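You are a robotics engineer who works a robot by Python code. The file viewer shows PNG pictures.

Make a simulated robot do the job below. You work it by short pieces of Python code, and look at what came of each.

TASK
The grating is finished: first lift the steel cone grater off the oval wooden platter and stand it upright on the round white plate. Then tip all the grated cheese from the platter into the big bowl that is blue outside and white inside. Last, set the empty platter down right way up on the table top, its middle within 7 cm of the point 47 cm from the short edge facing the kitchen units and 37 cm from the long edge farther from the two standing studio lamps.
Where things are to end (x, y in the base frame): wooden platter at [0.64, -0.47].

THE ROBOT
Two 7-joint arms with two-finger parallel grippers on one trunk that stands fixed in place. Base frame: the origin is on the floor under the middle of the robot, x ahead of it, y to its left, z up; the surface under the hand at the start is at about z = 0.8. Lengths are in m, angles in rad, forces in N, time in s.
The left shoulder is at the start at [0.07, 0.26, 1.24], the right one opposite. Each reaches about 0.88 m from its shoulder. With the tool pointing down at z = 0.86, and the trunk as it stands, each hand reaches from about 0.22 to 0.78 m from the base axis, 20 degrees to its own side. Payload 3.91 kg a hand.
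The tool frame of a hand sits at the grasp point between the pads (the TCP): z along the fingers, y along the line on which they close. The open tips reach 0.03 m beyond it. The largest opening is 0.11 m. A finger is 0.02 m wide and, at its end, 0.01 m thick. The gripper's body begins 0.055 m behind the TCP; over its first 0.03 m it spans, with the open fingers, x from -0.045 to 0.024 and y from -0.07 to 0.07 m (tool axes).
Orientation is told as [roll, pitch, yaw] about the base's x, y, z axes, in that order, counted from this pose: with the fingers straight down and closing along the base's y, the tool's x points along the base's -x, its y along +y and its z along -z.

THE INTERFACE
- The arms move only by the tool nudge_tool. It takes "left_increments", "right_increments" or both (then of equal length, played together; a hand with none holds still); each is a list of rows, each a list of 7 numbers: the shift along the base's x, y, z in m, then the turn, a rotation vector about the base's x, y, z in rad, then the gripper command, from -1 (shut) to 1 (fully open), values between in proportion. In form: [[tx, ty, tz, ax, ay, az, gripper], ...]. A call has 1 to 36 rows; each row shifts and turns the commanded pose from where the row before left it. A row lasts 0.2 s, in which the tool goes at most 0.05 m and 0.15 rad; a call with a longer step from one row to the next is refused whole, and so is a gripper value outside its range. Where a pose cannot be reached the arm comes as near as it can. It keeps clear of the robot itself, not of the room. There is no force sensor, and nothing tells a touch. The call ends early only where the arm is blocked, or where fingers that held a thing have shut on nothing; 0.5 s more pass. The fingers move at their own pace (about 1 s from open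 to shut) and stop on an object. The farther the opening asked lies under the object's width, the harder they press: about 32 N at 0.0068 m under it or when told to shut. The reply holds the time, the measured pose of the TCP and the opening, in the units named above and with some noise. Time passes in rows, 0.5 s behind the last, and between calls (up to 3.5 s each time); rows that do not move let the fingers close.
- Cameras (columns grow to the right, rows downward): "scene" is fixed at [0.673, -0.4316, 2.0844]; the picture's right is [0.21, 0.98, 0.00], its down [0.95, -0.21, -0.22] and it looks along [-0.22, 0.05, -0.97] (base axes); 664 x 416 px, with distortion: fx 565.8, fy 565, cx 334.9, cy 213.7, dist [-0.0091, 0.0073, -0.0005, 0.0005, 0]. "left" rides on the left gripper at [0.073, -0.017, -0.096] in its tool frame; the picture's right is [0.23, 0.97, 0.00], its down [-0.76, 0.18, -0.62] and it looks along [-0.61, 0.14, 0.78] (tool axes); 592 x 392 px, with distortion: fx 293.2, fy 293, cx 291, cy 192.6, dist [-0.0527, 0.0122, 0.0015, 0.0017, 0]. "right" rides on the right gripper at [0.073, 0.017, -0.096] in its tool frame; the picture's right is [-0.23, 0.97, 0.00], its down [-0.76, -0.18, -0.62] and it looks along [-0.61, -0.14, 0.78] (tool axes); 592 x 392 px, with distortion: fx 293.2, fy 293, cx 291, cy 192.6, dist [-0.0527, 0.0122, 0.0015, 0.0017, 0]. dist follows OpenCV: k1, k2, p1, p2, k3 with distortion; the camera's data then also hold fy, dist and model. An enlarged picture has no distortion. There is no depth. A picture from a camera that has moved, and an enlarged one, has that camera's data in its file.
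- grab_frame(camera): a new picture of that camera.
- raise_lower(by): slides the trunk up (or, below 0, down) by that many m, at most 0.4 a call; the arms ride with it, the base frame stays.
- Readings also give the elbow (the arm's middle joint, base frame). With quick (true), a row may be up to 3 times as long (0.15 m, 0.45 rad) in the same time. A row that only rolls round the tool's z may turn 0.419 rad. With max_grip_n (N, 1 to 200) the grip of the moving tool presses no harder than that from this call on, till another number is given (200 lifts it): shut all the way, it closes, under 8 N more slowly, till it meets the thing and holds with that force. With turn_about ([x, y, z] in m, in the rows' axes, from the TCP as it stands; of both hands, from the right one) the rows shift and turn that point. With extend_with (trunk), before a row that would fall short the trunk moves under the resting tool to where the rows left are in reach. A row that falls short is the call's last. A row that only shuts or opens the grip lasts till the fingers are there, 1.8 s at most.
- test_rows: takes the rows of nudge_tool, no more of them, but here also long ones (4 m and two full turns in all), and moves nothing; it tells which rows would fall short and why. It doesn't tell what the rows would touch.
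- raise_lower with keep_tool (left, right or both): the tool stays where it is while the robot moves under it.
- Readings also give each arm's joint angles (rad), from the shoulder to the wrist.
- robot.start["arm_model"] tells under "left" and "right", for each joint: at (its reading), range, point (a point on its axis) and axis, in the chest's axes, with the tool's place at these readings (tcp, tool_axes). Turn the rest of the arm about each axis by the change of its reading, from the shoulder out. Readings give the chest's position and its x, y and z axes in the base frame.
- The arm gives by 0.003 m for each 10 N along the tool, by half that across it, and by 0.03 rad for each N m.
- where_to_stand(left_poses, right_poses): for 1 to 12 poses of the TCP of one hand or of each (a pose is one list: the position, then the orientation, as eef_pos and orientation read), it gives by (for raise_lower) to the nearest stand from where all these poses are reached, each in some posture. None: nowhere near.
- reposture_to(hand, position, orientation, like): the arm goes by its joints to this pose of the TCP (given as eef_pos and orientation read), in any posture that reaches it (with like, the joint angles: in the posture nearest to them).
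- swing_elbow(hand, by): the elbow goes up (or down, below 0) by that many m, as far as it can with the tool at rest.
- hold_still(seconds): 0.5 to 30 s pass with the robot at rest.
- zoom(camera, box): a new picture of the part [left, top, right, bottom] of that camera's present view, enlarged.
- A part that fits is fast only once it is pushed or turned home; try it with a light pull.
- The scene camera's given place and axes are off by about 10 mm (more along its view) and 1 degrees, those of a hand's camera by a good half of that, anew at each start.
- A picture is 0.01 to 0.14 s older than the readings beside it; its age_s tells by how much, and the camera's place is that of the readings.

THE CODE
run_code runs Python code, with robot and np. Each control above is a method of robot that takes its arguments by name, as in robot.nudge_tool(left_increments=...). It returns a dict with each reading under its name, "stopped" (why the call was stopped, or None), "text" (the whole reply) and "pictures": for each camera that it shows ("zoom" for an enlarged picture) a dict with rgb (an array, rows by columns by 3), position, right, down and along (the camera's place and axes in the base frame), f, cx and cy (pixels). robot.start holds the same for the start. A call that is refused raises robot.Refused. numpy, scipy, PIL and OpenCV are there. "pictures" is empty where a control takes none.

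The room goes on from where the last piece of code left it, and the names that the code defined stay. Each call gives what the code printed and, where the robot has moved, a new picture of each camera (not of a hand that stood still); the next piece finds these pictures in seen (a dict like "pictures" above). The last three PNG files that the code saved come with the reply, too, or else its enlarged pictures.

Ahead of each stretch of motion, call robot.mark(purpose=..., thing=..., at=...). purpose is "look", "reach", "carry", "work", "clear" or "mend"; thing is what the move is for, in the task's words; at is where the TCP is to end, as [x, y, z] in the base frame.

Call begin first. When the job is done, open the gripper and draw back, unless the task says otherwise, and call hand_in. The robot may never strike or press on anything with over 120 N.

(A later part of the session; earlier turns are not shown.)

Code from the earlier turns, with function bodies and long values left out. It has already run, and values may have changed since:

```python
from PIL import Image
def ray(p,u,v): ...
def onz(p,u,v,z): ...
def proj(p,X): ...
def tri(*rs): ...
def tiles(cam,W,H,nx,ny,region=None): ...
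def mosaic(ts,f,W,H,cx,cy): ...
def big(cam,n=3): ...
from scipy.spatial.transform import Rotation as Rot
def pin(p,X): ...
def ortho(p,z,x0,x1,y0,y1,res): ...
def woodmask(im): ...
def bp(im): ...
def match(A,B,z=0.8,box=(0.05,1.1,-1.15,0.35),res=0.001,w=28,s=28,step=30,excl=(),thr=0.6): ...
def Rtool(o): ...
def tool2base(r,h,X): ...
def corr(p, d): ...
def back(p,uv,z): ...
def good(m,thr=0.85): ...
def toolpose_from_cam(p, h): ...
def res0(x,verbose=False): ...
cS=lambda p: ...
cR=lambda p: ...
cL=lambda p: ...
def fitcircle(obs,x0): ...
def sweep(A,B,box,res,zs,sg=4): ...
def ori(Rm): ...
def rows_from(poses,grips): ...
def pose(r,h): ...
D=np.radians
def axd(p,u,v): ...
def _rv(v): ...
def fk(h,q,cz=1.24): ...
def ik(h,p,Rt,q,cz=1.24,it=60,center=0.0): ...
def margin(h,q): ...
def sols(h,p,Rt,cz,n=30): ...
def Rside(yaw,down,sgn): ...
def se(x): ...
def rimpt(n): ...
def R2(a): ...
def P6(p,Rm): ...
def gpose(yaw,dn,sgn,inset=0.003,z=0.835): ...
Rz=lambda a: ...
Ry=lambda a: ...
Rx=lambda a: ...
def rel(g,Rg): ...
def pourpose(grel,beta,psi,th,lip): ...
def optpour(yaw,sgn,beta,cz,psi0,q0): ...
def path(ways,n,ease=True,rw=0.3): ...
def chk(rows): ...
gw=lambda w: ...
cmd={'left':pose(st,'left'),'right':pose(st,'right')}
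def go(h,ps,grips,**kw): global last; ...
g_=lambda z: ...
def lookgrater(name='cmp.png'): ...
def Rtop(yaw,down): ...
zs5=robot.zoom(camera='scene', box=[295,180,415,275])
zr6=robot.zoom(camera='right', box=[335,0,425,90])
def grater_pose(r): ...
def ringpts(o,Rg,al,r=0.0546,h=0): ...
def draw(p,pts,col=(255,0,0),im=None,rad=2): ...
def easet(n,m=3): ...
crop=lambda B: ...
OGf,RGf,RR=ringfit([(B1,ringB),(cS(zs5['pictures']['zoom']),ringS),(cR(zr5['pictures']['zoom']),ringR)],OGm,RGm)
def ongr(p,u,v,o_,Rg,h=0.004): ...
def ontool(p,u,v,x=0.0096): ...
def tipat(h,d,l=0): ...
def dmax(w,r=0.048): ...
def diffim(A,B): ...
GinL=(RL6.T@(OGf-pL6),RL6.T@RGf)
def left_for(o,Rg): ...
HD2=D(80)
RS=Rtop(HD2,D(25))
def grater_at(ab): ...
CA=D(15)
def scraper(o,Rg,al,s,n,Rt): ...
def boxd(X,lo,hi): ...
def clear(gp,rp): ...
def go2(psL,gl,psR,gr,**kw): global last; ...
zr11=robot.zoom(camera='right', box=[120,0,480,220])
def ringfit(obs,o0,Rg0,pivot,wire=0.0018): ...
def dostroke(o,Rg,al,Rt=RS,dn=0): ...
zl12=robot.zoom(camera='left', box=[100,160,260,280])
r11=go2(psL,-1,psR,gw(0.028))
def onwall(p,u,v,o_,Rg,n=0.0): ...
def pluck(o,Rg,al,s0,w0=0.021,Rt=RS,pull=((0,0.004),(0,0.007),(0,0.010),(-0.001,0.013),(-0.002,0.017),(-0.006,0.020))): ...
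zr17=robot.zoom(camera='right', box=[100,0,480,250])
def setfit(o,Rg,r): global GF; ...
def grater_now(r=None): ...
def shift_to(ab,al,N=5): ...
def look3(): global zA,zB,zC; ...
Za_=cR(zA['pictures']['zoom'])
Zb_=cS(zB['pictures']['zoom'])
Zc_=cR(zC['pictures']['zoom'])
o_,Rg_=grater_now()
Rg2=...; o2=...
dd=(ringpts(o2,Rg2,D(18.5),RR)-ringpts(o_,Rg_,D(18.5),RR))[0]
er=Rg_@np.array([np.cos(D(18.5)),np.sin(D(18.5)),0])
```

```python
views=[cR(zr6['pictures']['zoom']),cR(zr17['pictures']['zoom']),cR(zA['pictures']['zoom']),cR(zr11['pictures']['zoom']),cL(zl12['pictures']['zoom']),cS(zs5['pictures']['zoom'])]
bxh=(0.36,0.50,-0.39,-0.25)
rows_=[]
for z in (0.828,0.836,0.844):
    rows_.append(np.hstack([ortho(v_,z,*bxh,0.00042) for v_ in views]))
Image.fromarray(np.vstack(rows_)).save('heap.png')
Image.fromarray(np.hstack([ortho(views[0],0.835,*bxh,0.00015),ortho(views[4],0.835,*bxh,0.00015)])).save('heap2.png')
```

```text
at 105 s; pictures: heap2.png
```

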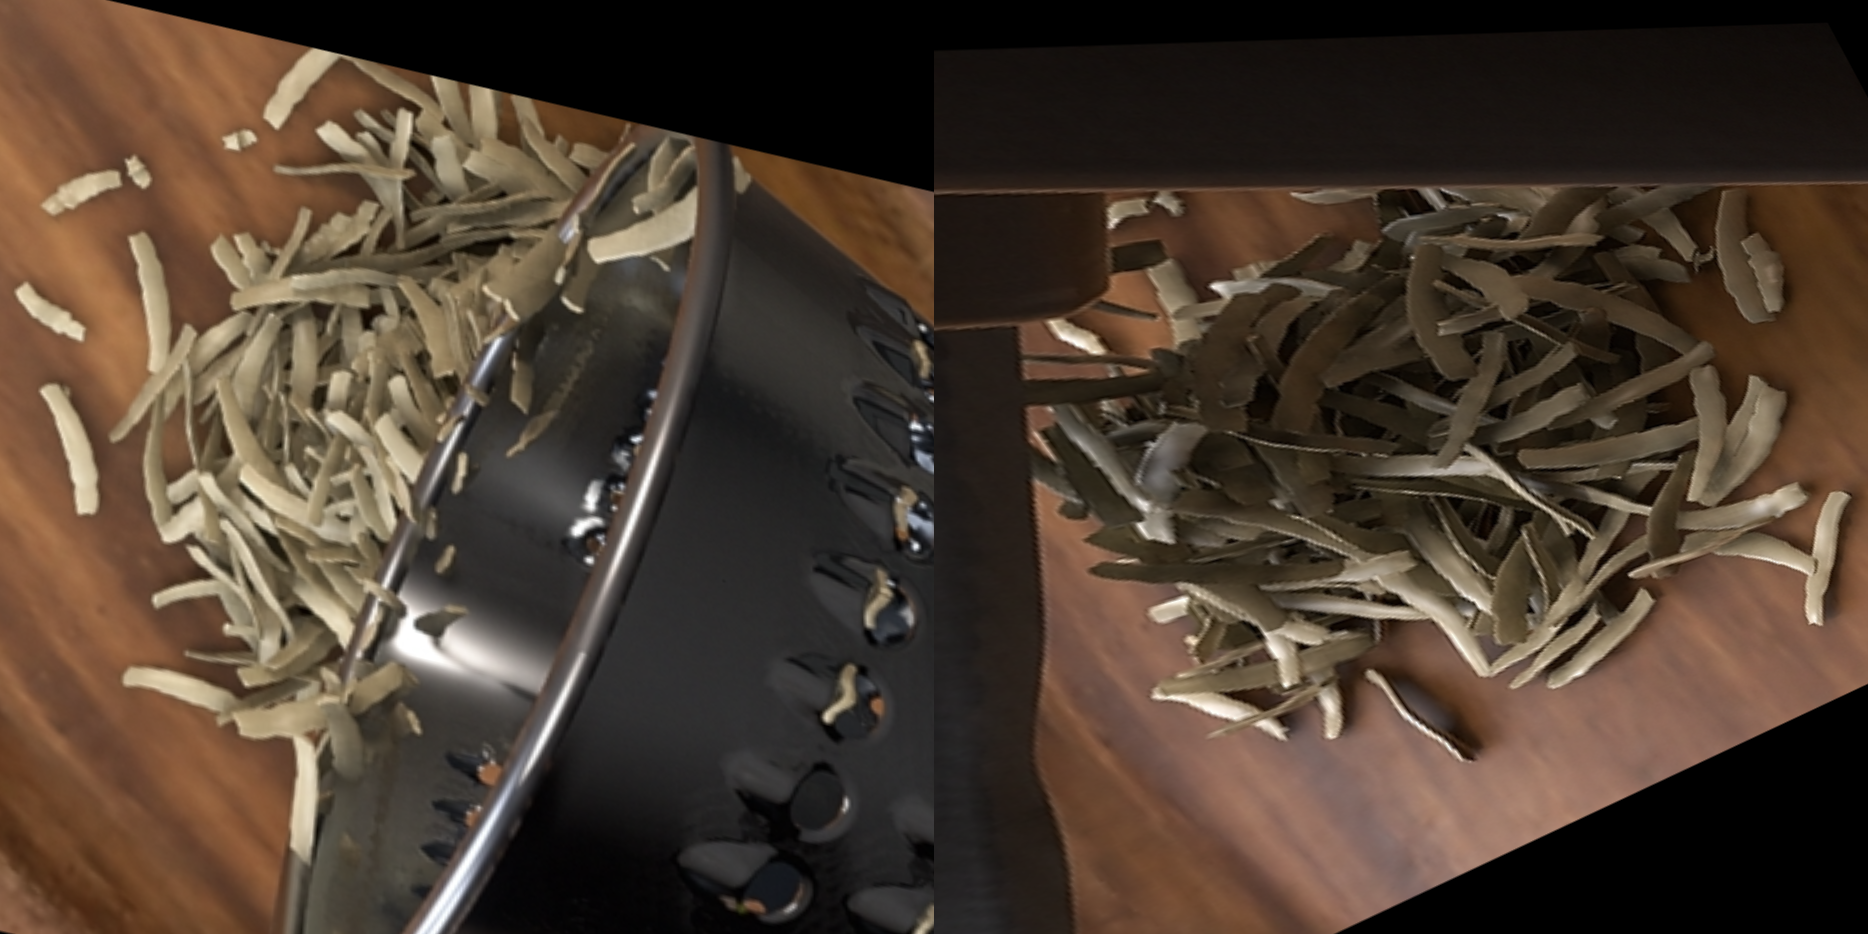

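```python
r17=shift_to(58,50,7)
look3()
```

```text
(7, np.float64(0.0), np.float64(0.137)) (7, np.float64(0.002), np.float64(0.0))
time_s: 106.6
left_eef_pos: [0.459, -0.1425, 0.9858]
left_orientation: [2.135, 0.744, -2.23]
left_grip_width: 0.0248
left_joint angles: [0.766, 0.168, -1.782, 1.6, 0.85, 0.091, -1.67]
left_elbow: [0.3301, 0.2929, 0.9647]
right_eef_pos: [0.4221, -0.3428, 0.8723]
right_orientation: [-0.006, 1.139, -1.751]
right_grip_width: 0.0002
right_joint angles: [0.728, 1.262, -1.328, 1.696, -0.428, 0.698, -2.508]
right_elbow: [0.1683, -0.6122, 1.1364]
left joints allow a turn about the tool's z of: [1.571, -5.236]
right joints allow a turn about the tool's z of: [5.76, -0.524]
trunk travel left (down, up): [-0.75, 0.19]
chest position: [0.0015, -0.0008, 1.2401]
chest axes: [[1.0, 0.0, -0.0003], [0.0, 1.0, 0.0004], [0.0003, -0.0004, 1.0]]
err left [0.0004 0.0008 0.0015] [ 0.0001  0.0061 -0.0014]
err right [-0.0008  0.0005  0.    ] [ 0.0049  0.0017 -0.0002]
at 107 s; pictures: scene, right, left, 266_zoom.png, 267_zoom.png, 268_zoom.png
```

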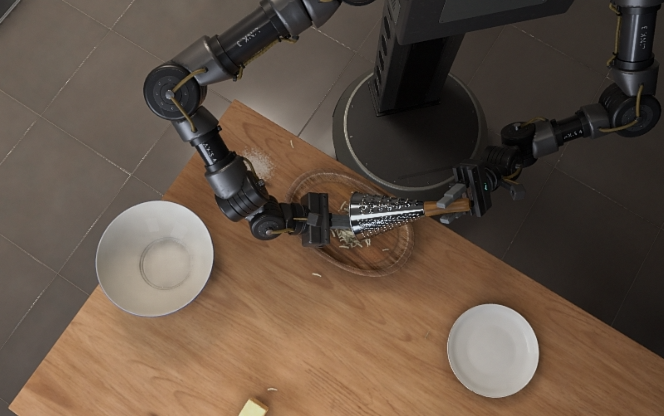

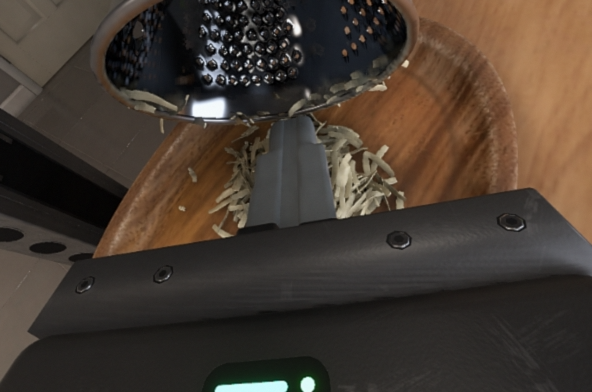

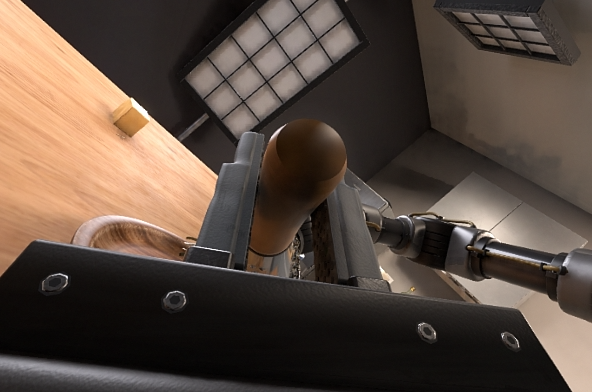

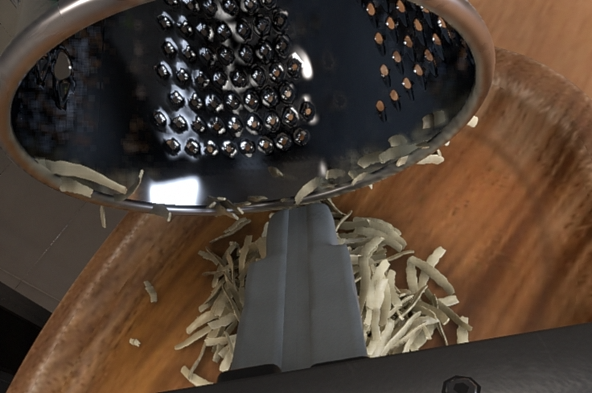

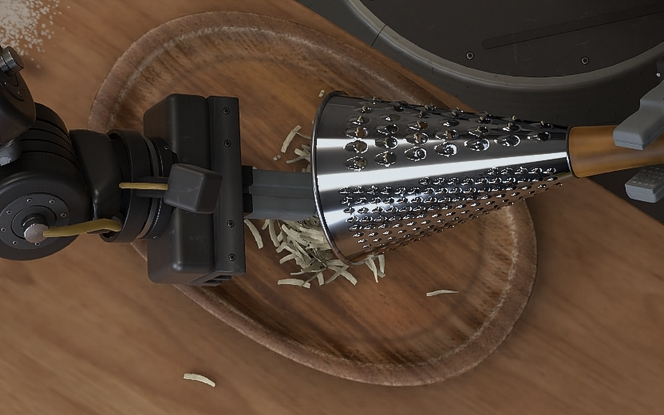

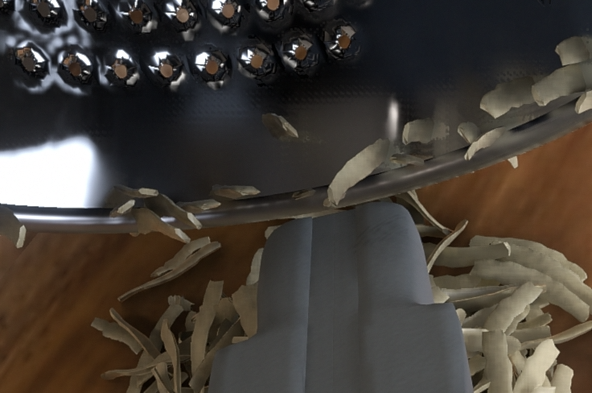

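```python
def refit(pa,pc,pb,sh,al):
    global o2,Rg2
    Za_=cR(zA['pictures']['zoom']);Zb_=cS(zB['pictures']['zoom']);Zc_=cR(zC['pictures']['zoom'])
    o_,Rg_=grater_now();o2,Rg2=ringfit([(Za_,pa),(Zc_,pc),(Zb_,pb)],o_,Rg_,pose(last,'left')[0]);setfit(o2,Rg2,last)
    print('moved',(ringpts(o2,Rg2,D(al),RR)-ringpts(o_,Rg_,D(al),RR))[0],'at',ringpts(o2,Rg2,D(al),RR))
    print([onwall(Zc_,*uv,o2,Rg2,0.005) for uv in sh])
refit([(8,45),(35,17),(468,4),(490,35),(496,65),(485,103),(455,140),(20,168),(45,184)],[(80,233),(240,224),(450,178),(560,138)],[(310,160),(313,195),(323,233),(336,256),(314,120),(353,267),(335,90)],[(505,98),(485,142),(468,130),(425,130),(410,160),(368,160),(280,125),(305,195),(232,190),(198,206),(170,208),(155,222),(135,192),(122,208),(10,222)],58)
```

```text
[ 0.0023  0.0001  0.0008  0.0034 -0.0022] [-0.4 -0.1  0.1  0.1  0.2  0.3  0.6 -0.8 -0.7 -0.1  0.  -0.2 -0.   0.
  0.   0.1 -0.2  0.3 -0.2  1.4  0.9  0.1  0.3  0.  -0. ]
moved [0.0024 0.0006 0.0002] at [[ 0.4281 -0.2962  0.8582]]
[(19.7, 0.0052), (25.5, 0.001), (27.9, 0.0033), (35.4, 0.0053), (39.3, 0.002), (46.6, 0.0036), (61.0, 0.0108), (58.7, 0.0008), (71.2, 0.003), (77.5, 0.0012), (82.3, 0.0012), (85.2, -0.0006), (88.1, 0.0036), (90.6, 0.0015), (109.9, -0.0009)]
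at 107 s; pictures: none, as the robot has not moved
```

```python
stroke=[(-0.012,0.017),(0.000,0.022),(0.012,0.020),(0.019,0.011),(0.018,0.002),(0.013,-0.0008),(0.008,-0.001),(0.004,-0.001),(0.000,-0.001),(-0.004,-0.001),(-0.008,-0.0005),(-0.015,0.002),(-0.022,0.006),(-0.027,0.008)]
def strokeat(al,ab):
    o,Rg=grater_now();return dostroke(o,Rg,al,_rv(Rg[:,2]*D(al-ab))@RS)
import io,contextlib
def quiet(f,*a,**k):
    b=io.StringIO()
    with contextlib.redirect_stdout(b): r=f(*a,**k)
    print([l for l in b.getvalue().split('\n') if l.startswith(('err','(','time'))],r['stopped']);return r
quiet(strokeat,51,58)
quiet(shift_to,81,83,4)
quiet(strokeat,83,81)
look3()
```

```text
['(14, np.float64(0.013), np.float64(0.122))', 'time_s: 110.1', 'err [-0.0003  0.0014  0.0007] [ 0.0012  0.001  -0.0002]'] None
['(4, np.float64(0.0), np.float64(0.146)) (4, np.float64(0.002), np.float64(0.044))', 'time_s: 111.7', 'err left [0.0003 0.0005 0.0001] [ 0.0042  0.0053 -0.0006]', 'err right [ 0.0011  0.0008 -0.001 ] [0.0019 0.0018 0.0009]'] None
['(14, np.float64(0.013), np.float64(0.035))', 'time_s: 115.2', 'err [ 0.0001  0.0002 -0.0003] [ 0.0042 -0.0041  0.0028]'] None
at 116 s; pictures: scene, right, left, 273_zoom.png, 274_zoom.png, 275_zoom.png
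```

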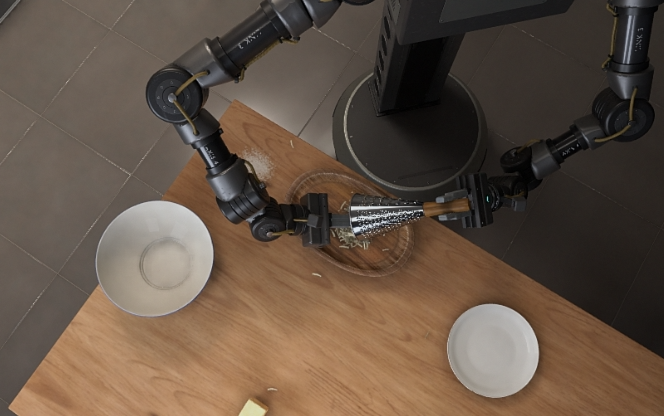

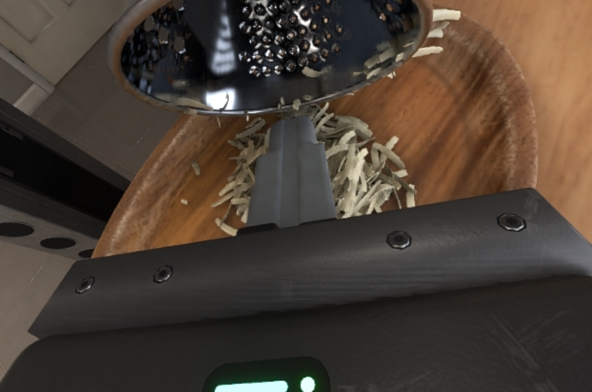

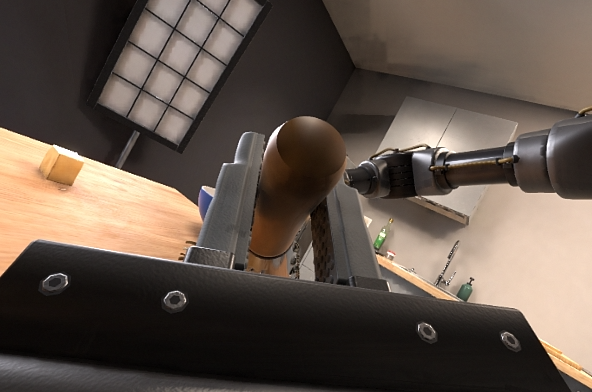

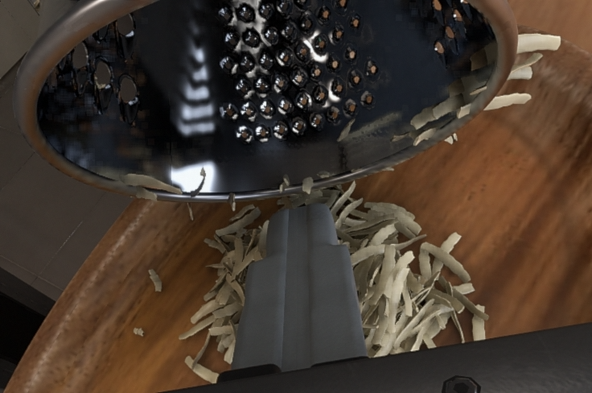

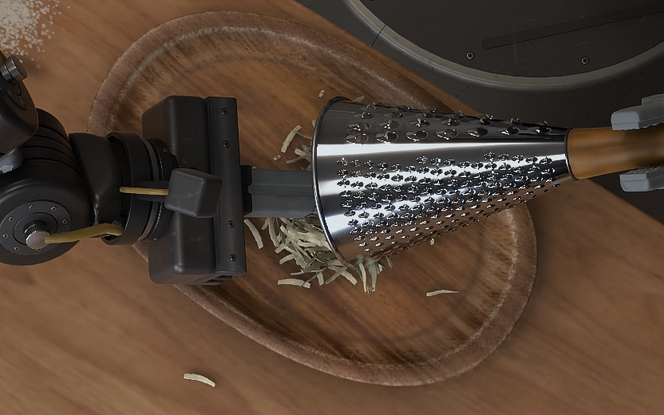

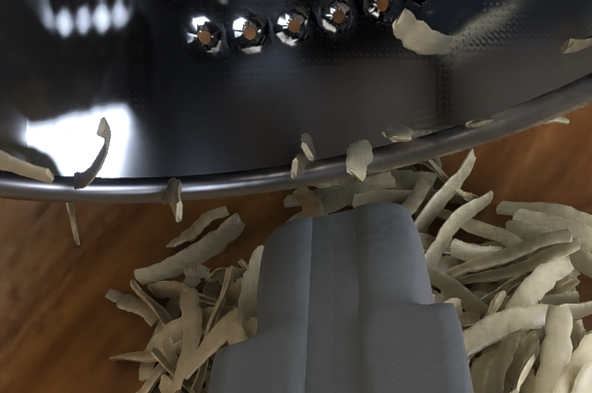

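```python
refit([(17,90),(25,50),(48,15),(508,8),(518,45),(505,85),(475,120),(35,152),(75,179)],[(110,202),(240,196),(420,162),(530,127)],[(311,165),(314,198),(324,235),(337,258),(315,125),(352,268),(335,96)],[(425,38),(480,123),(398,134),(360,158),(308,147),(297,166),(175,197),(95,165),(25,168)],81)
WP=np.array([0.432,-0.303,0.873])
stroke=[(-0.012,0.017),(0.000,0.022),(0.011,0.019),(0.016,0.010),(0.014,0.001),(0.008,-0.0008),(0.003,-0.0008),(-0.001,-0.0008),(-0.005,-0.0025),(-0.009,-0.0045),(-0.013,-0.0065),(-0.018,-0.009),(-0.024,-0.008),(-0.028,0.0),(-0.027,0.008)]
```

```text
[ 0.001  -0.0001 -0.0006  0.0253  0.0058] [-1.4 -0.2  0.6  0.4  0.7  0.7  0.7 -0.9 -0.6 -0.1  0.2  0.1  0.   0.
 -0.   0.  -0.3  0.5 -1.7  1.7  0.4 -0.  -0.2  0.3  0.1]
moved [-0.0003  0.0033 -0.0043] at [[ 0.4305 -0.2927  0.8516]]
[(62.0, 0.0136), (56.1, 0.0007), (70.6, 0.0025), (78.0, 0.0005), (86.7, 0.0034), (89.2, 0.0011), (111.0, -0.0014), (124.6, 0.0031), (137.0, 0.0021)]
at 116 s; pictures: none, as the robot has not moved
```

```python
quiet(shift_to,84,84,3)
o,Rg=grater_now();quiet(dostroke,o,Rg,84,RS,0.0005)
look3()
```

```text
['(3, np.float64(0.006), np.float64(0.026)) (3, np.float64(0.008), np.float64(0.017))', 'time_s: 117.7', 'err left [-0.0001 -0.0006  0.0005] [-0.0005  0.0069  0.0006]', 'err right [-0.0005  0.0012 -0.0007] [ 0.0022 -0.0021  0.0007]'] None
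['(15, np.float64(0.013), np.float64(0.0))', 'time_s: 121.4', 'err [ 0.0005  0.0003 -0.0004] [ 0.0021 -0.0029 -0.0011]'] None
at 123 s; pictures: scene, right, left, 279_zoom.png, 280_zoom.png, 281_zoom.png
```

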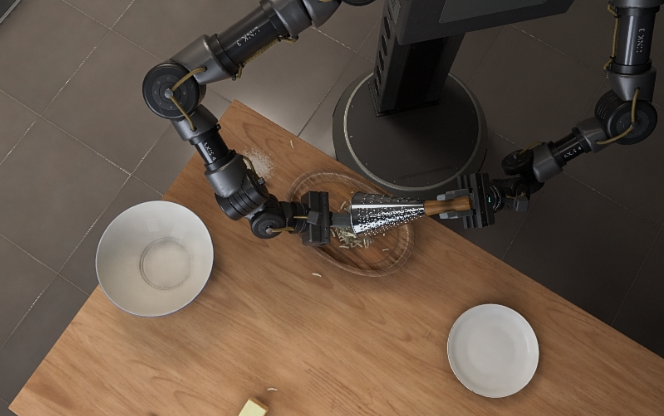

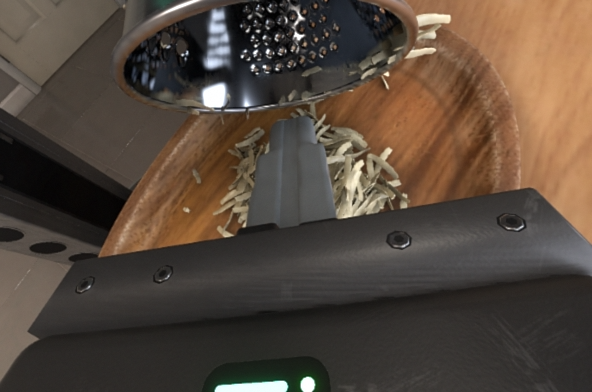

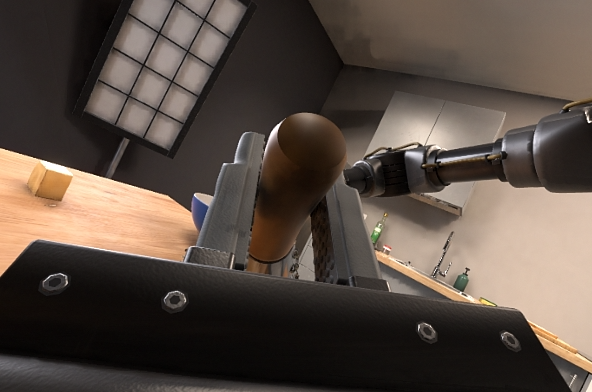

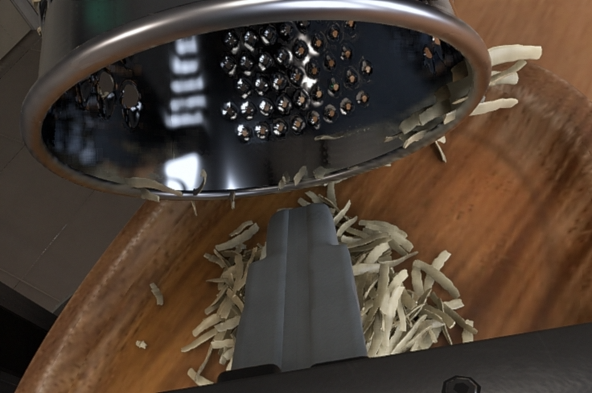

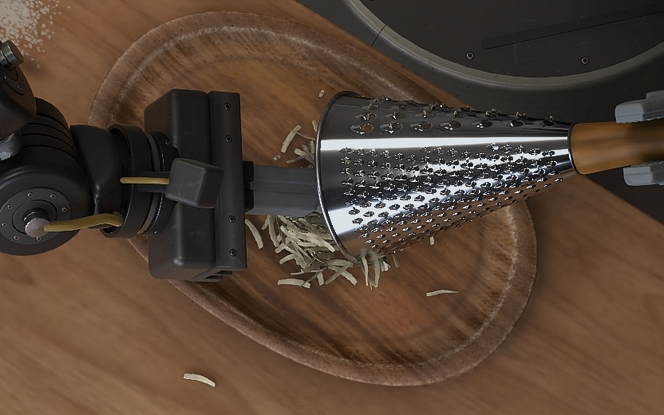

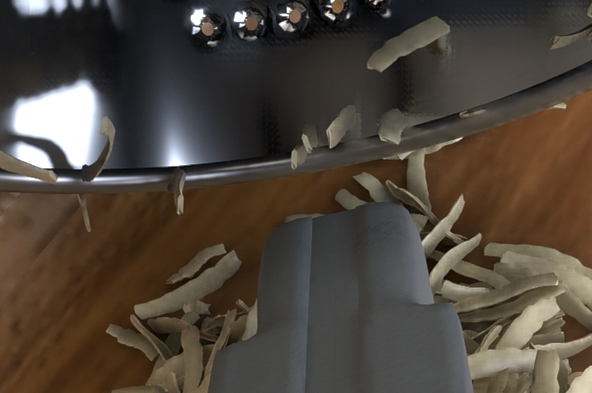

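```python
refit([(21,122),(33,85),(70,50),(130,23),(465,24),(492,65),(482,97),(450,129),(40,162),(80,184)],[(110,194),(240,180),(380,159),(520,119)],[(313,160),(317,198),(327,233),(339,254),(317,122),(355,265),(345,90)],[(410,43),(472,113),(392,125),(342,126),(310,139),(298,156),(178,190),(98,160),(25,168)],84)
print(np.degrees(Rot.from_matrix(GinL[1].T@GF[1]).as_rotvec()))
exL=[cmd['left']]+[left_for(*grater_at(a)) for a in (100,114,125,138,145)]
print(robot.test_rows(left_increments=rows_from(exL,[-1]*9))['text'])
q=np.array(last['left_joint angles'])
for p,Rm in exL:
    q,e=ik('left',p,Rm,q);pts=fk('left',q)[2];print(q.round(2),'j5',pts[4].round(3),'wrist',pts[5].round(3),round(e,4))
```

```text
[ 0.0008 -0.0004  0.0003  0.06    0.0134] [-1.1 -0.3  0.2  0.1  0.2  0.1 -0.4 -0.5 -1.1 -0.6  0.3 -0.2  0.3  0.2
  0.  -0.2  0.4  0.7  0.8 -0.2  1.7  0.3 -0.2  0.1  0.6  0.1]
moved [-0.0016  0.0082 -0.0083] at [[ 0.4292 -0.286   0.8566]]
[(62.6, 0.0123), (54.4, 0.0009), (69.3, 0.0023), (78.3, 0.0038), (84.5, 0.0029), (87.2, 0.0008), (109.4, -0.0019), (123.3, 0.0028), (136.7, 0.0015)]
[7.6525 1.1543 0.0233]
every row is in reach
[ 0.84  0.1  -1.82  1.29  0.92  0.58 -1.65] j5 [0.395 0.069 0.865] wrist [0.441 0.012 0.889] 0.0
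[ 0.84  0.01 -1.77  1.03  0.98  0.93 -1.6 ] j5 [0.432 0.055 0.856] wrist [0.487 0.006 0.883] 0.0
[ 0.81 -0.11 -1.61  0.76  0.99  1.31 -1.58] j5 [0.463 0.033 0.86 ] wrist [ 0.526 -0.002  0.887] 0.0
[ 0.83 -0.2  -1.46  0.57  0.89  1.62 -1.68] j5 [0.486 0.016 0.876] wrist [ 0.555 -0.012  0.897] 0.0001
[ 0.9  -0.3  -1.4   0.34  0.7   1.9  -1.93] j5 [0.513 0.003 0.905] wrist [ 0.585 -0.025  0.915] 0.0
[ 0.96 -0.36 -1.45  0.21  0.54  2.01 -2.15] j5 [ 0.528 -0.001  0.927] wrist [ 0.599 -0.033  0.928] 0.0002
at 127 s; pictures: scene
```

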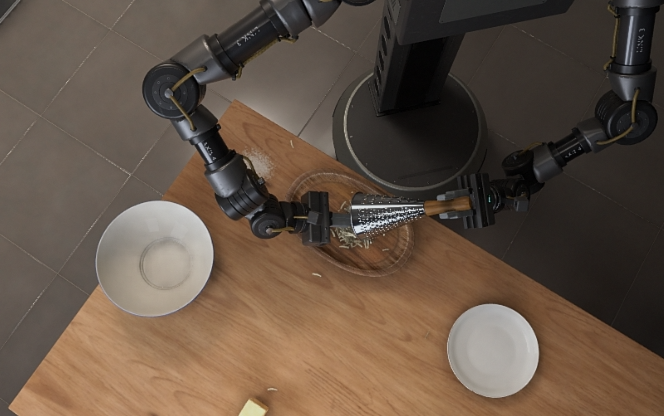

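```python
RS=Rtop(HD2,D(21))
stroke=[(-0.012,0.017),(0.000,0.021),(0.009,0.018),(0.013,0.009),(0.011,0.002),(0.006,0.001),(0.002,0.001),(-0.002,0.001),(-0.006,0.0005),(-0.011,-0.001),(-0.018,-0.001),(-0.024,0.004),(-0.027,0.008)]
for ab,al in ((115,116),(135,145)):
    p,Rm=left_for(*grater_at(ab));g=(p+Rm@GF[0],Rm@GF[1]);Rt=_rv(g[1][:,2]*D(al-ab))@RS
    print(ringpts(*g,D(al),RR),[ (float(clear(g,scraper(*g,al,s,n,Rt))[0]),round(float(min((scraper(*g,al,s,n,Rt)[0]+Rt@np.array([-.045,y,-.055]))[2] for y in (-.07,.07))),3)) for s,n in stroke])
quiet(shift_to,115,116,6)
look3()
```

```text
[[ 0.4411 -0.2875  0.8564]] [(0.042, 0.856), (0.032, 0.867), (0.023, 0.871), (0.016, 0.868), (0.016, 0.861), (0.02, 0.857), (0.024, 0.854), (0.028, 0.852), (0.032, 0.848), (0.036, 0.844), (0.043, 0.839), (0.05, 0.838), (0.054, 0.839)]
[[ 0.4395 -0.2908  0.8598]] [(0.043, 0.851), (0.033, 0.862), (0.024, 0.866), (0.017, 0.862), (0.016, 0.856), (0.02, 0.852), (0.024, 0.849), (0.028, 0.846), (0.032, 0.843), (0.036, 0.839), (0.043, 0.834), (0.05, 0.833), (0.054, 0.834)]
['(6, np.float64(0.0), np.float64(0.135)) (6, np.float64(0.004), np.float64(0.017))', 'time_s: 129.6', 'err left [0.0006 0.0016 0.0002] [0.0013 0.0033 0.002 ]', 'err right [ 0.0009  0.0009 -0.0015] [ 0.0025 -0.0015 -0.0005]'] None
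at 131 s; pictures: scene, right, left, 286_zoom.png, 287_zoom.png, 288_zoom.png
```

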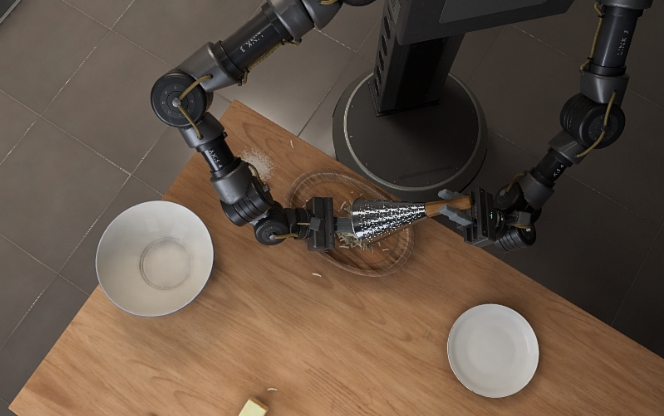

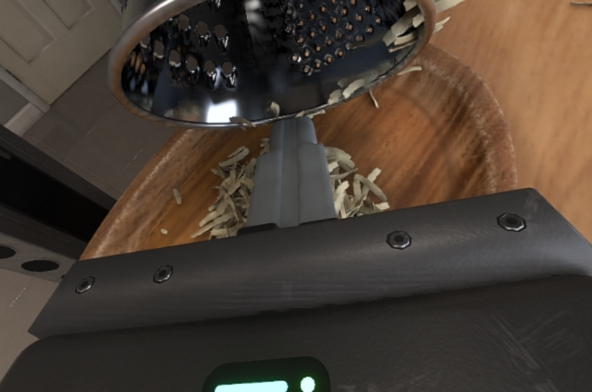

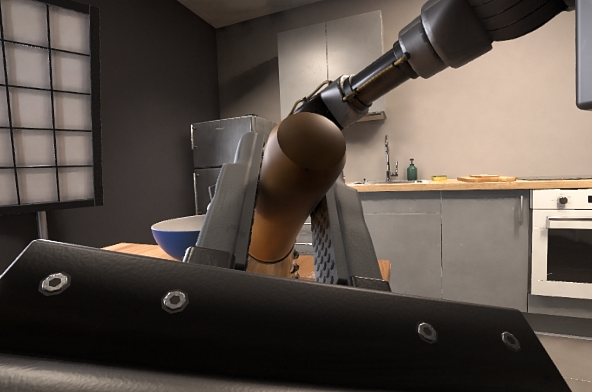

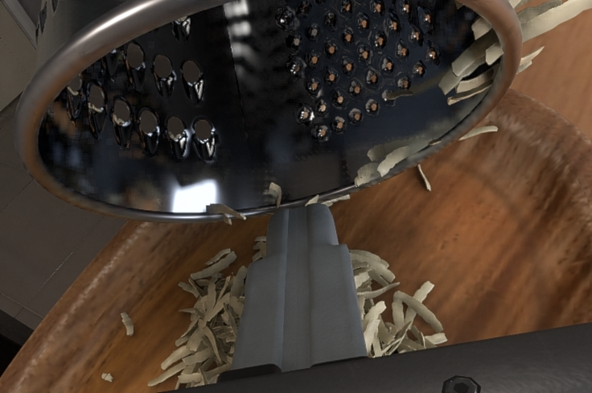

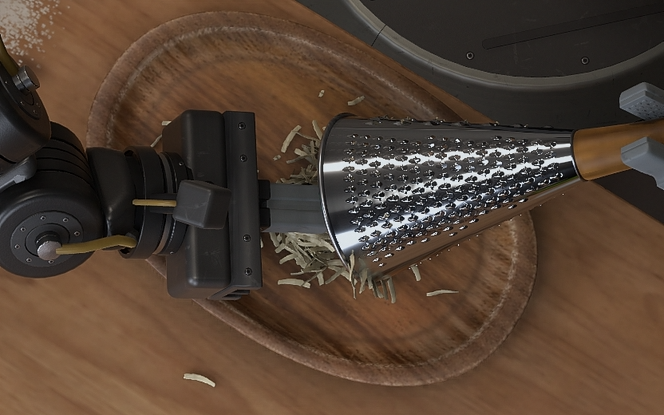

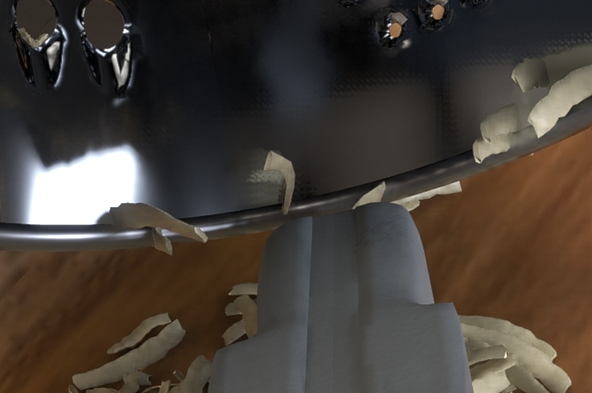

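```python
refit([(15,125),(25,88),(60,46),(110,14),(512,8),(522,43),(511,83),(485,118),(30,175),(75,205)],[(50,252),(120,248),(240,235),(560,137)],[(316,175),(321,210),(331,245),(343,266),(321,138),(360,277),(343,113)],[(372,195),(275,178),(140,217),(160,240)],115)
RS=Rtop(HD2,D(24))
stroke=[(-0.011,0.017),(0.000,0.021),(0.009,0.018),(0.013,0.009),(0.011,0.002),(0.006,0.001),(0.002,0.001),(-0.002,0.001),(-0.006,0.001),(-0.011,0.001),(-0.017,0.004),(-0.022,0.009)]
for ab,al in ((115,116),(136,143)):
    p,Rm=left_for(*grater_at(ab));g=(p+Rm@GF[0],Rm@GF[1]);Rt=_rv(g[1][:,2]*D(al-ab))@RS
    print([ (float(clear(g,scraper(*g,al,s,n,Rt))[0]),round(float(min((scraper(*g,al,s,n,Rt)[0]+Rt@np.array([-.045,y,-.055]))[2] for y in (-.07,.07))),3)) for s,n in stroke])
quiet(strokeat,115,115)
look3()
```

```text
[-0.0001 -0.0004  0.0013  0.0042  0.0043] [-0.6 -0.   0.3  0.1  0.2 -0.  -0.1  0.2 -0.9 -0.8  0.2  0.1  0.3 -0.2
  0.6  0.2  0.9  0.7  0.3 -2.4  0.3 -0.  -0.2  0.5  0.   0. ]
moved [-0.0004  0.0004  0.0005] at [[ 0.4421 -0.2855  0.8569]]
[(110.1, -0.0005), (125.9, 0.0049), (150.5, 0.002), (147.6, -0.0013)]
[(0.036, 0.862), (0.028, 0.872), (0.018, 0.877), (0.011, 0.873), (0.011, 0.867), (0.015, 0.863), (0.019, 0.86), (0.023, 0.857), (0.027, 0.854), (0.032, 0.85), (0.038, 0.848), (0.044, 0.848)]
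[(0.037, 0.859), (0.029, 0.87), (0.019, 0.874), (0.012, 0.871), (0.011, 0.864), (0.016, 0.86), (0.019, 0.857), (0.023, 0.854), (0.027, 0.852), (0.032, 0.848), (0.038, 0.846), (0.044, 0.846)]
['(12, np.float64(0.014), np.float64(0.052))', 'time_s: 133.8', 'err [-0.0013  0.0004 -0.0002] [-0.0015  0.0023  0.0019]'] None
at 135 s; pictures: scene, right, 291_zoom.png, 292_zoom.png, 293_zoom.png
```

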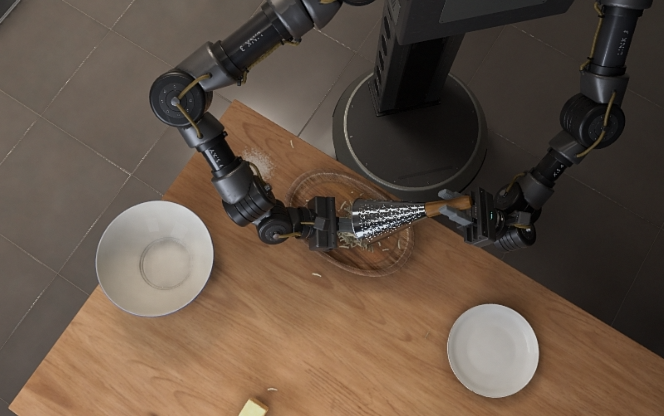

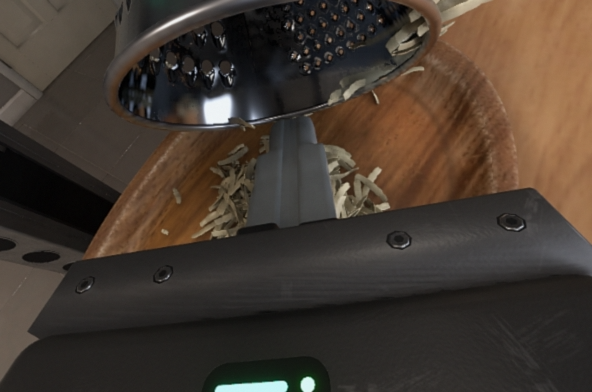

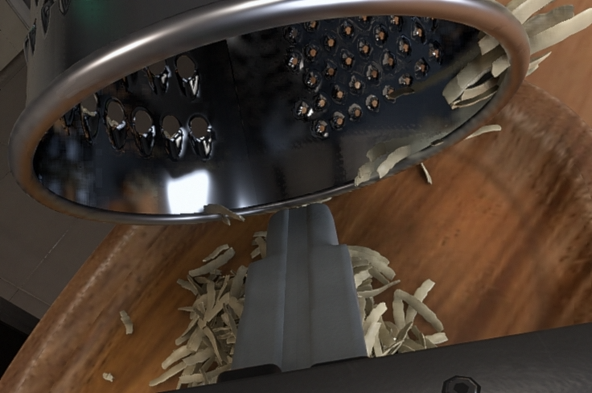

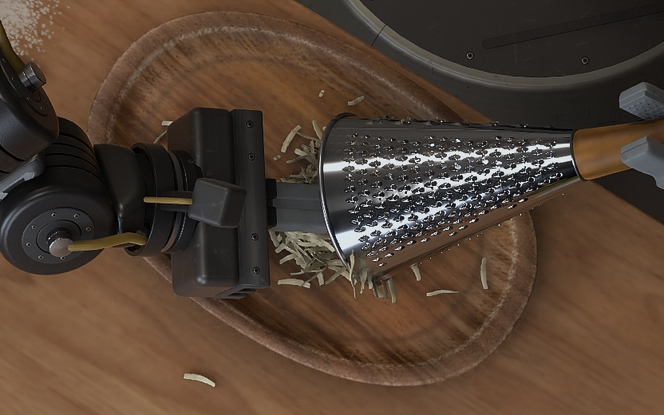

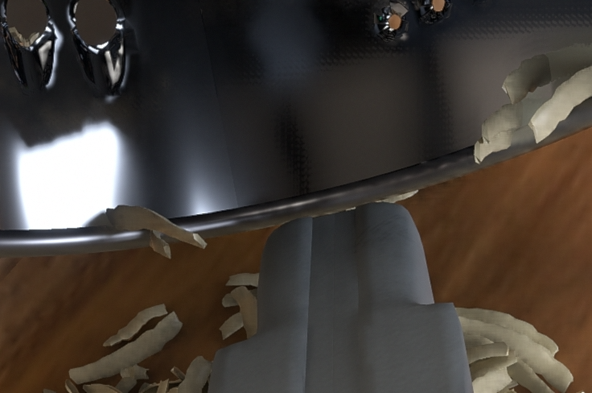

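```python
WP=np.array([0.426,-0.303,0.876])
quiet(shift_to,137,147,4)
quiet(strokeat,147,140)
look3()
```

```text
['(4, np.float64(0.002), np.float64(0.14)) (4, np.float64(0.004), np.float64(0.0))', 'time_s: 136.5', 'err left [-0.0003  0.0025  0.0012] [ 0.0019  0.0001 -0.0035]', 'err right [ 0.0011  0.0003 -0.0006] [-0.0015  0.0023  0.0019]'] None
['(12, np.float64(0.014), np.float64(0.122))', 'time_s: 139.5', 'err [ 0.0007 -0.0001 -0.0013] [ 0.0039 -0.0039  0.0002]'] None
at 141 s; pictures: scene, right, left, 297_zoom.png, 298_zoom.png, 299_zoom.png
```

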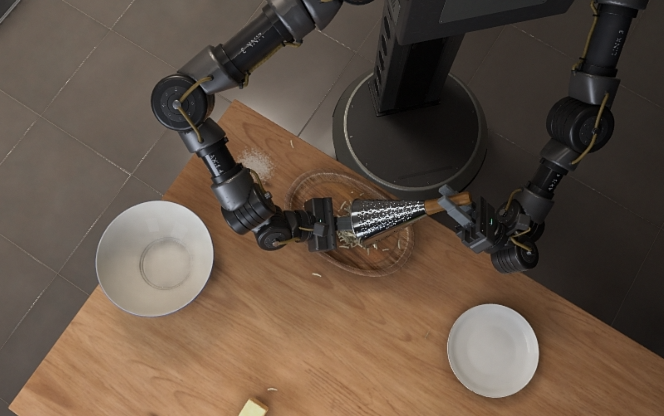

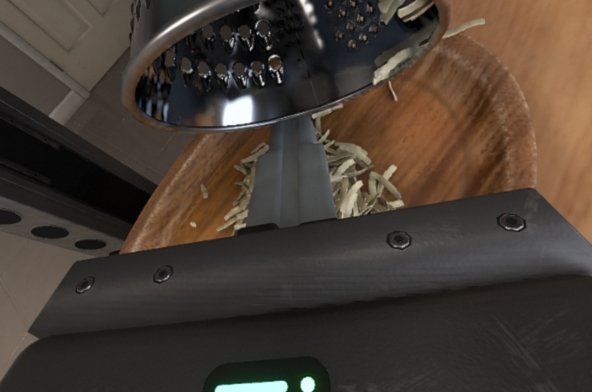

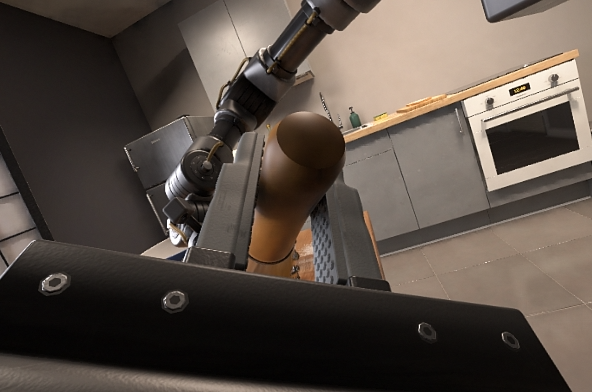

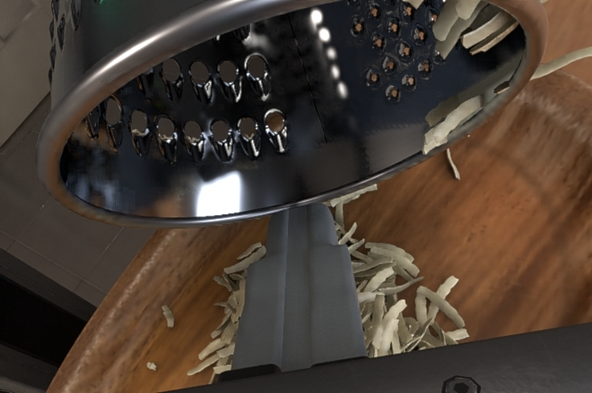

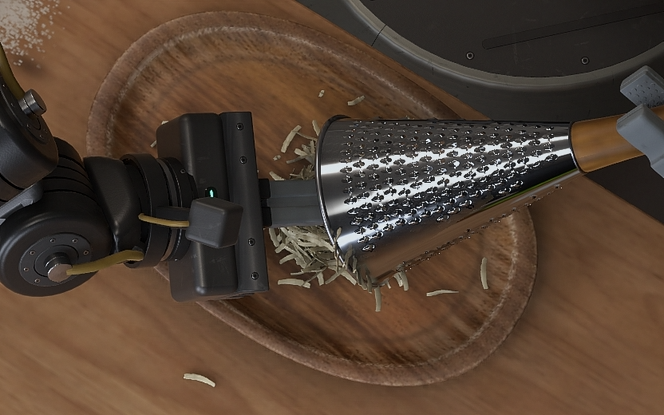

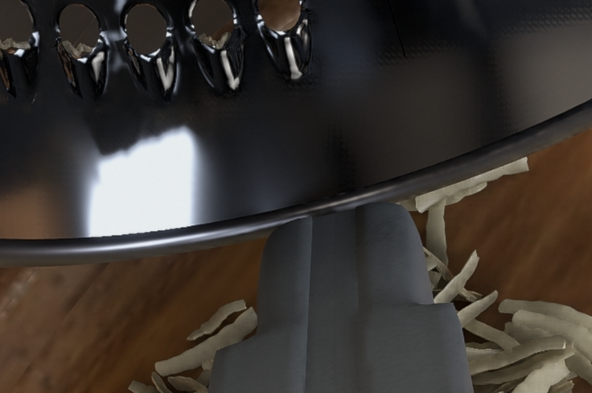

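```python
WP=np.array([0.432,-0.303,0.876])
quiet(shift_to,76,82,10)
look3()
```

```text
Traceback (most recent call last):
  File "code56", line 3, in <module>
    quiet(shift_to,76,82,10)
    ~~~~~^^^^^^^^^^^^^^^^^^^
  File "code49", line 8, in quiet
    with contextlib.redirect_stdout(b): r=f(*a,**k)
                                          ~^^^^^^^^
  File "code43", line 14, in shift_to
    return go2(psL,-1,psR,-1,max_grip_n=200)
  File "code33", line 8, in go2
    last=robot.nudge_tool(left_increments=a,right_increments=b,**kw);cmd['left']=psL[-1];cmd['right']=psR[-1];print(last['text'])
Refused: row 4 steps farther than a row can; nothing moved
at 141 s; pictures: scene
```

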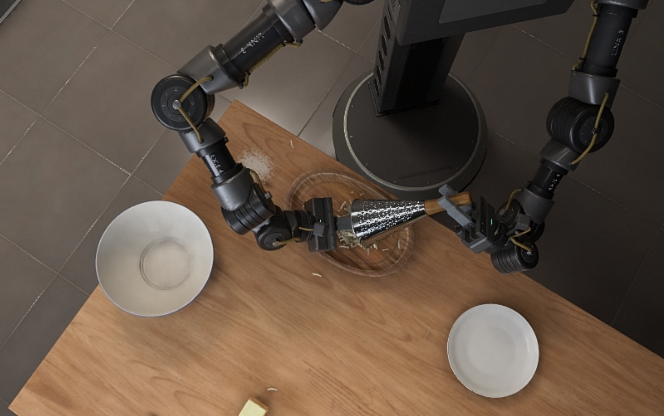

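```python
quiet(shift_to,76,82,12)
look3()
```

```text
['(12, np.float64(0.0), np.float64(0.133)) (12, np.float64(0.002), np.float64(0.015))', 'time_s: 144.3', 'err left [-0.0002  0.0012  0.0014] [-0.0002 -0.0001 -0.0042]', 'err right [ 0.0006  0.0003 -0.0002] [0.0074 0.0011 0.0028]'] None
at 145 s; pictures: scene, right, left, 304_zoom.png, 305_zoom.png, 306_zoom.png
```

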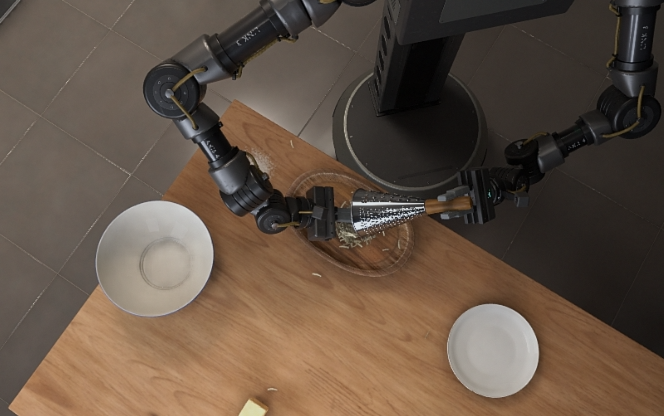

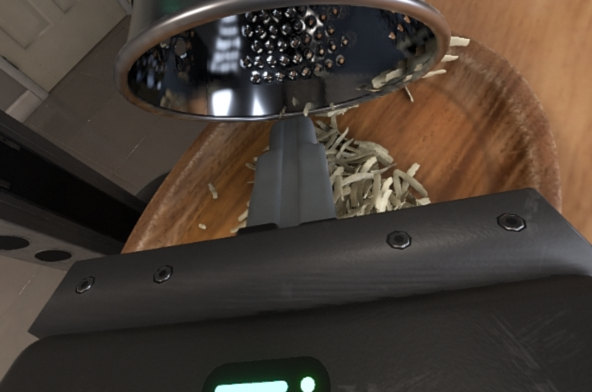

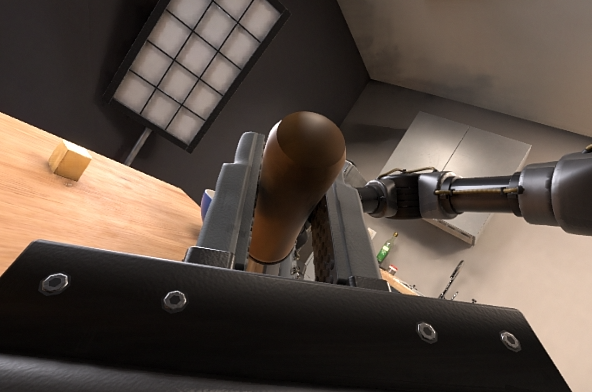

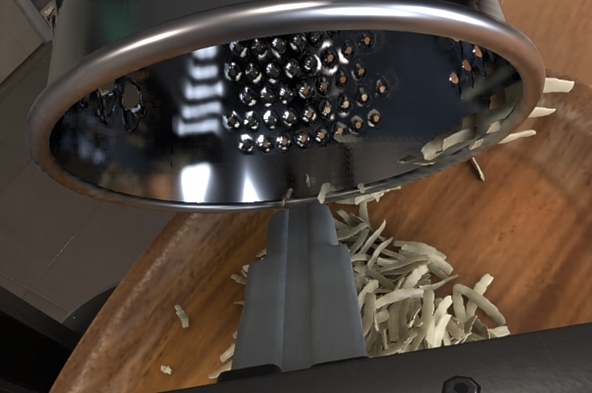

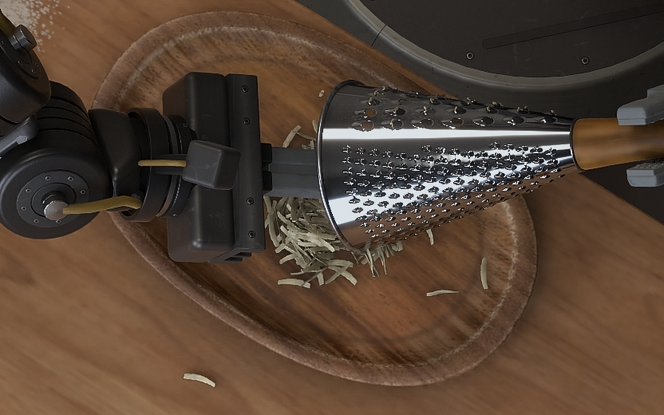

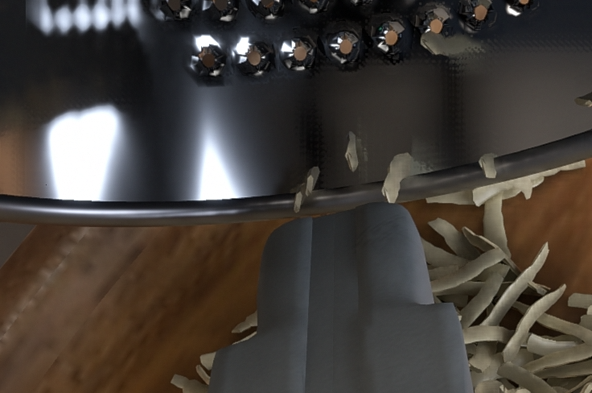

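```python
refit([(26,132),(38,97),(75,65),(140,33),(510,25),(546,76),(535,110),(500,141),(45,173),(90,196)],[(50,224),(150,226),(250,221),(560,164)],[(314,155),(318,190),(328,222),(340,242),(318,117),(357,252),(347,80)],[(452,45),(312,178),(298,200),(352,152),(398,175),(487,165)],79)
stroke=[(-0.011,0.017),(0.000,0.021),(0.010,0.019),(0.015,0.010),(0.014,0.002),(0.009,0.001),(0.005,0.001),(0.001,0.001),(-0.003,0.001),(-0.007,0.001),(-0.012,0.001),(-0.018,0.004),(-0.025,0.009)]
quiet(strokeat,78.5,76)
look3()
```

```text
[-0.0012 -0.0007  0.0006  0.0115  0.002 ] [-1.1 -0.3 -0.1  0.2  0.5  0.1 -0.1 -0.3 -1.1 -0.7  0.1  0.3  0.4 -0.1
  0.5  0.3  0.2  0.1  0.8 -1.6  0.7 -0.5 -0.3  0.2  0.1  0. ]
moved [-0.0018  0.001  -0.0009] at [[ 0.4214 -0.2823  0.8608]]
[(56.3, 0.0168), (84.5, 0.0032), (87.3, 0.0004), (77.0, 0.0059), (69.7, 0.0019), (54.3, 0.0007)]
['(13, np.float64(0.012), np.float64(0.044))', 'time_s: 148.7', 'err [-0.0011 -0.0005 -0.0015] [ 0.0054 -0.0006 -0.0001]'] None
at 150 s; pictures: scene, right, 309_zoom.png, 310_zoom.png, 311_zoom.png
```

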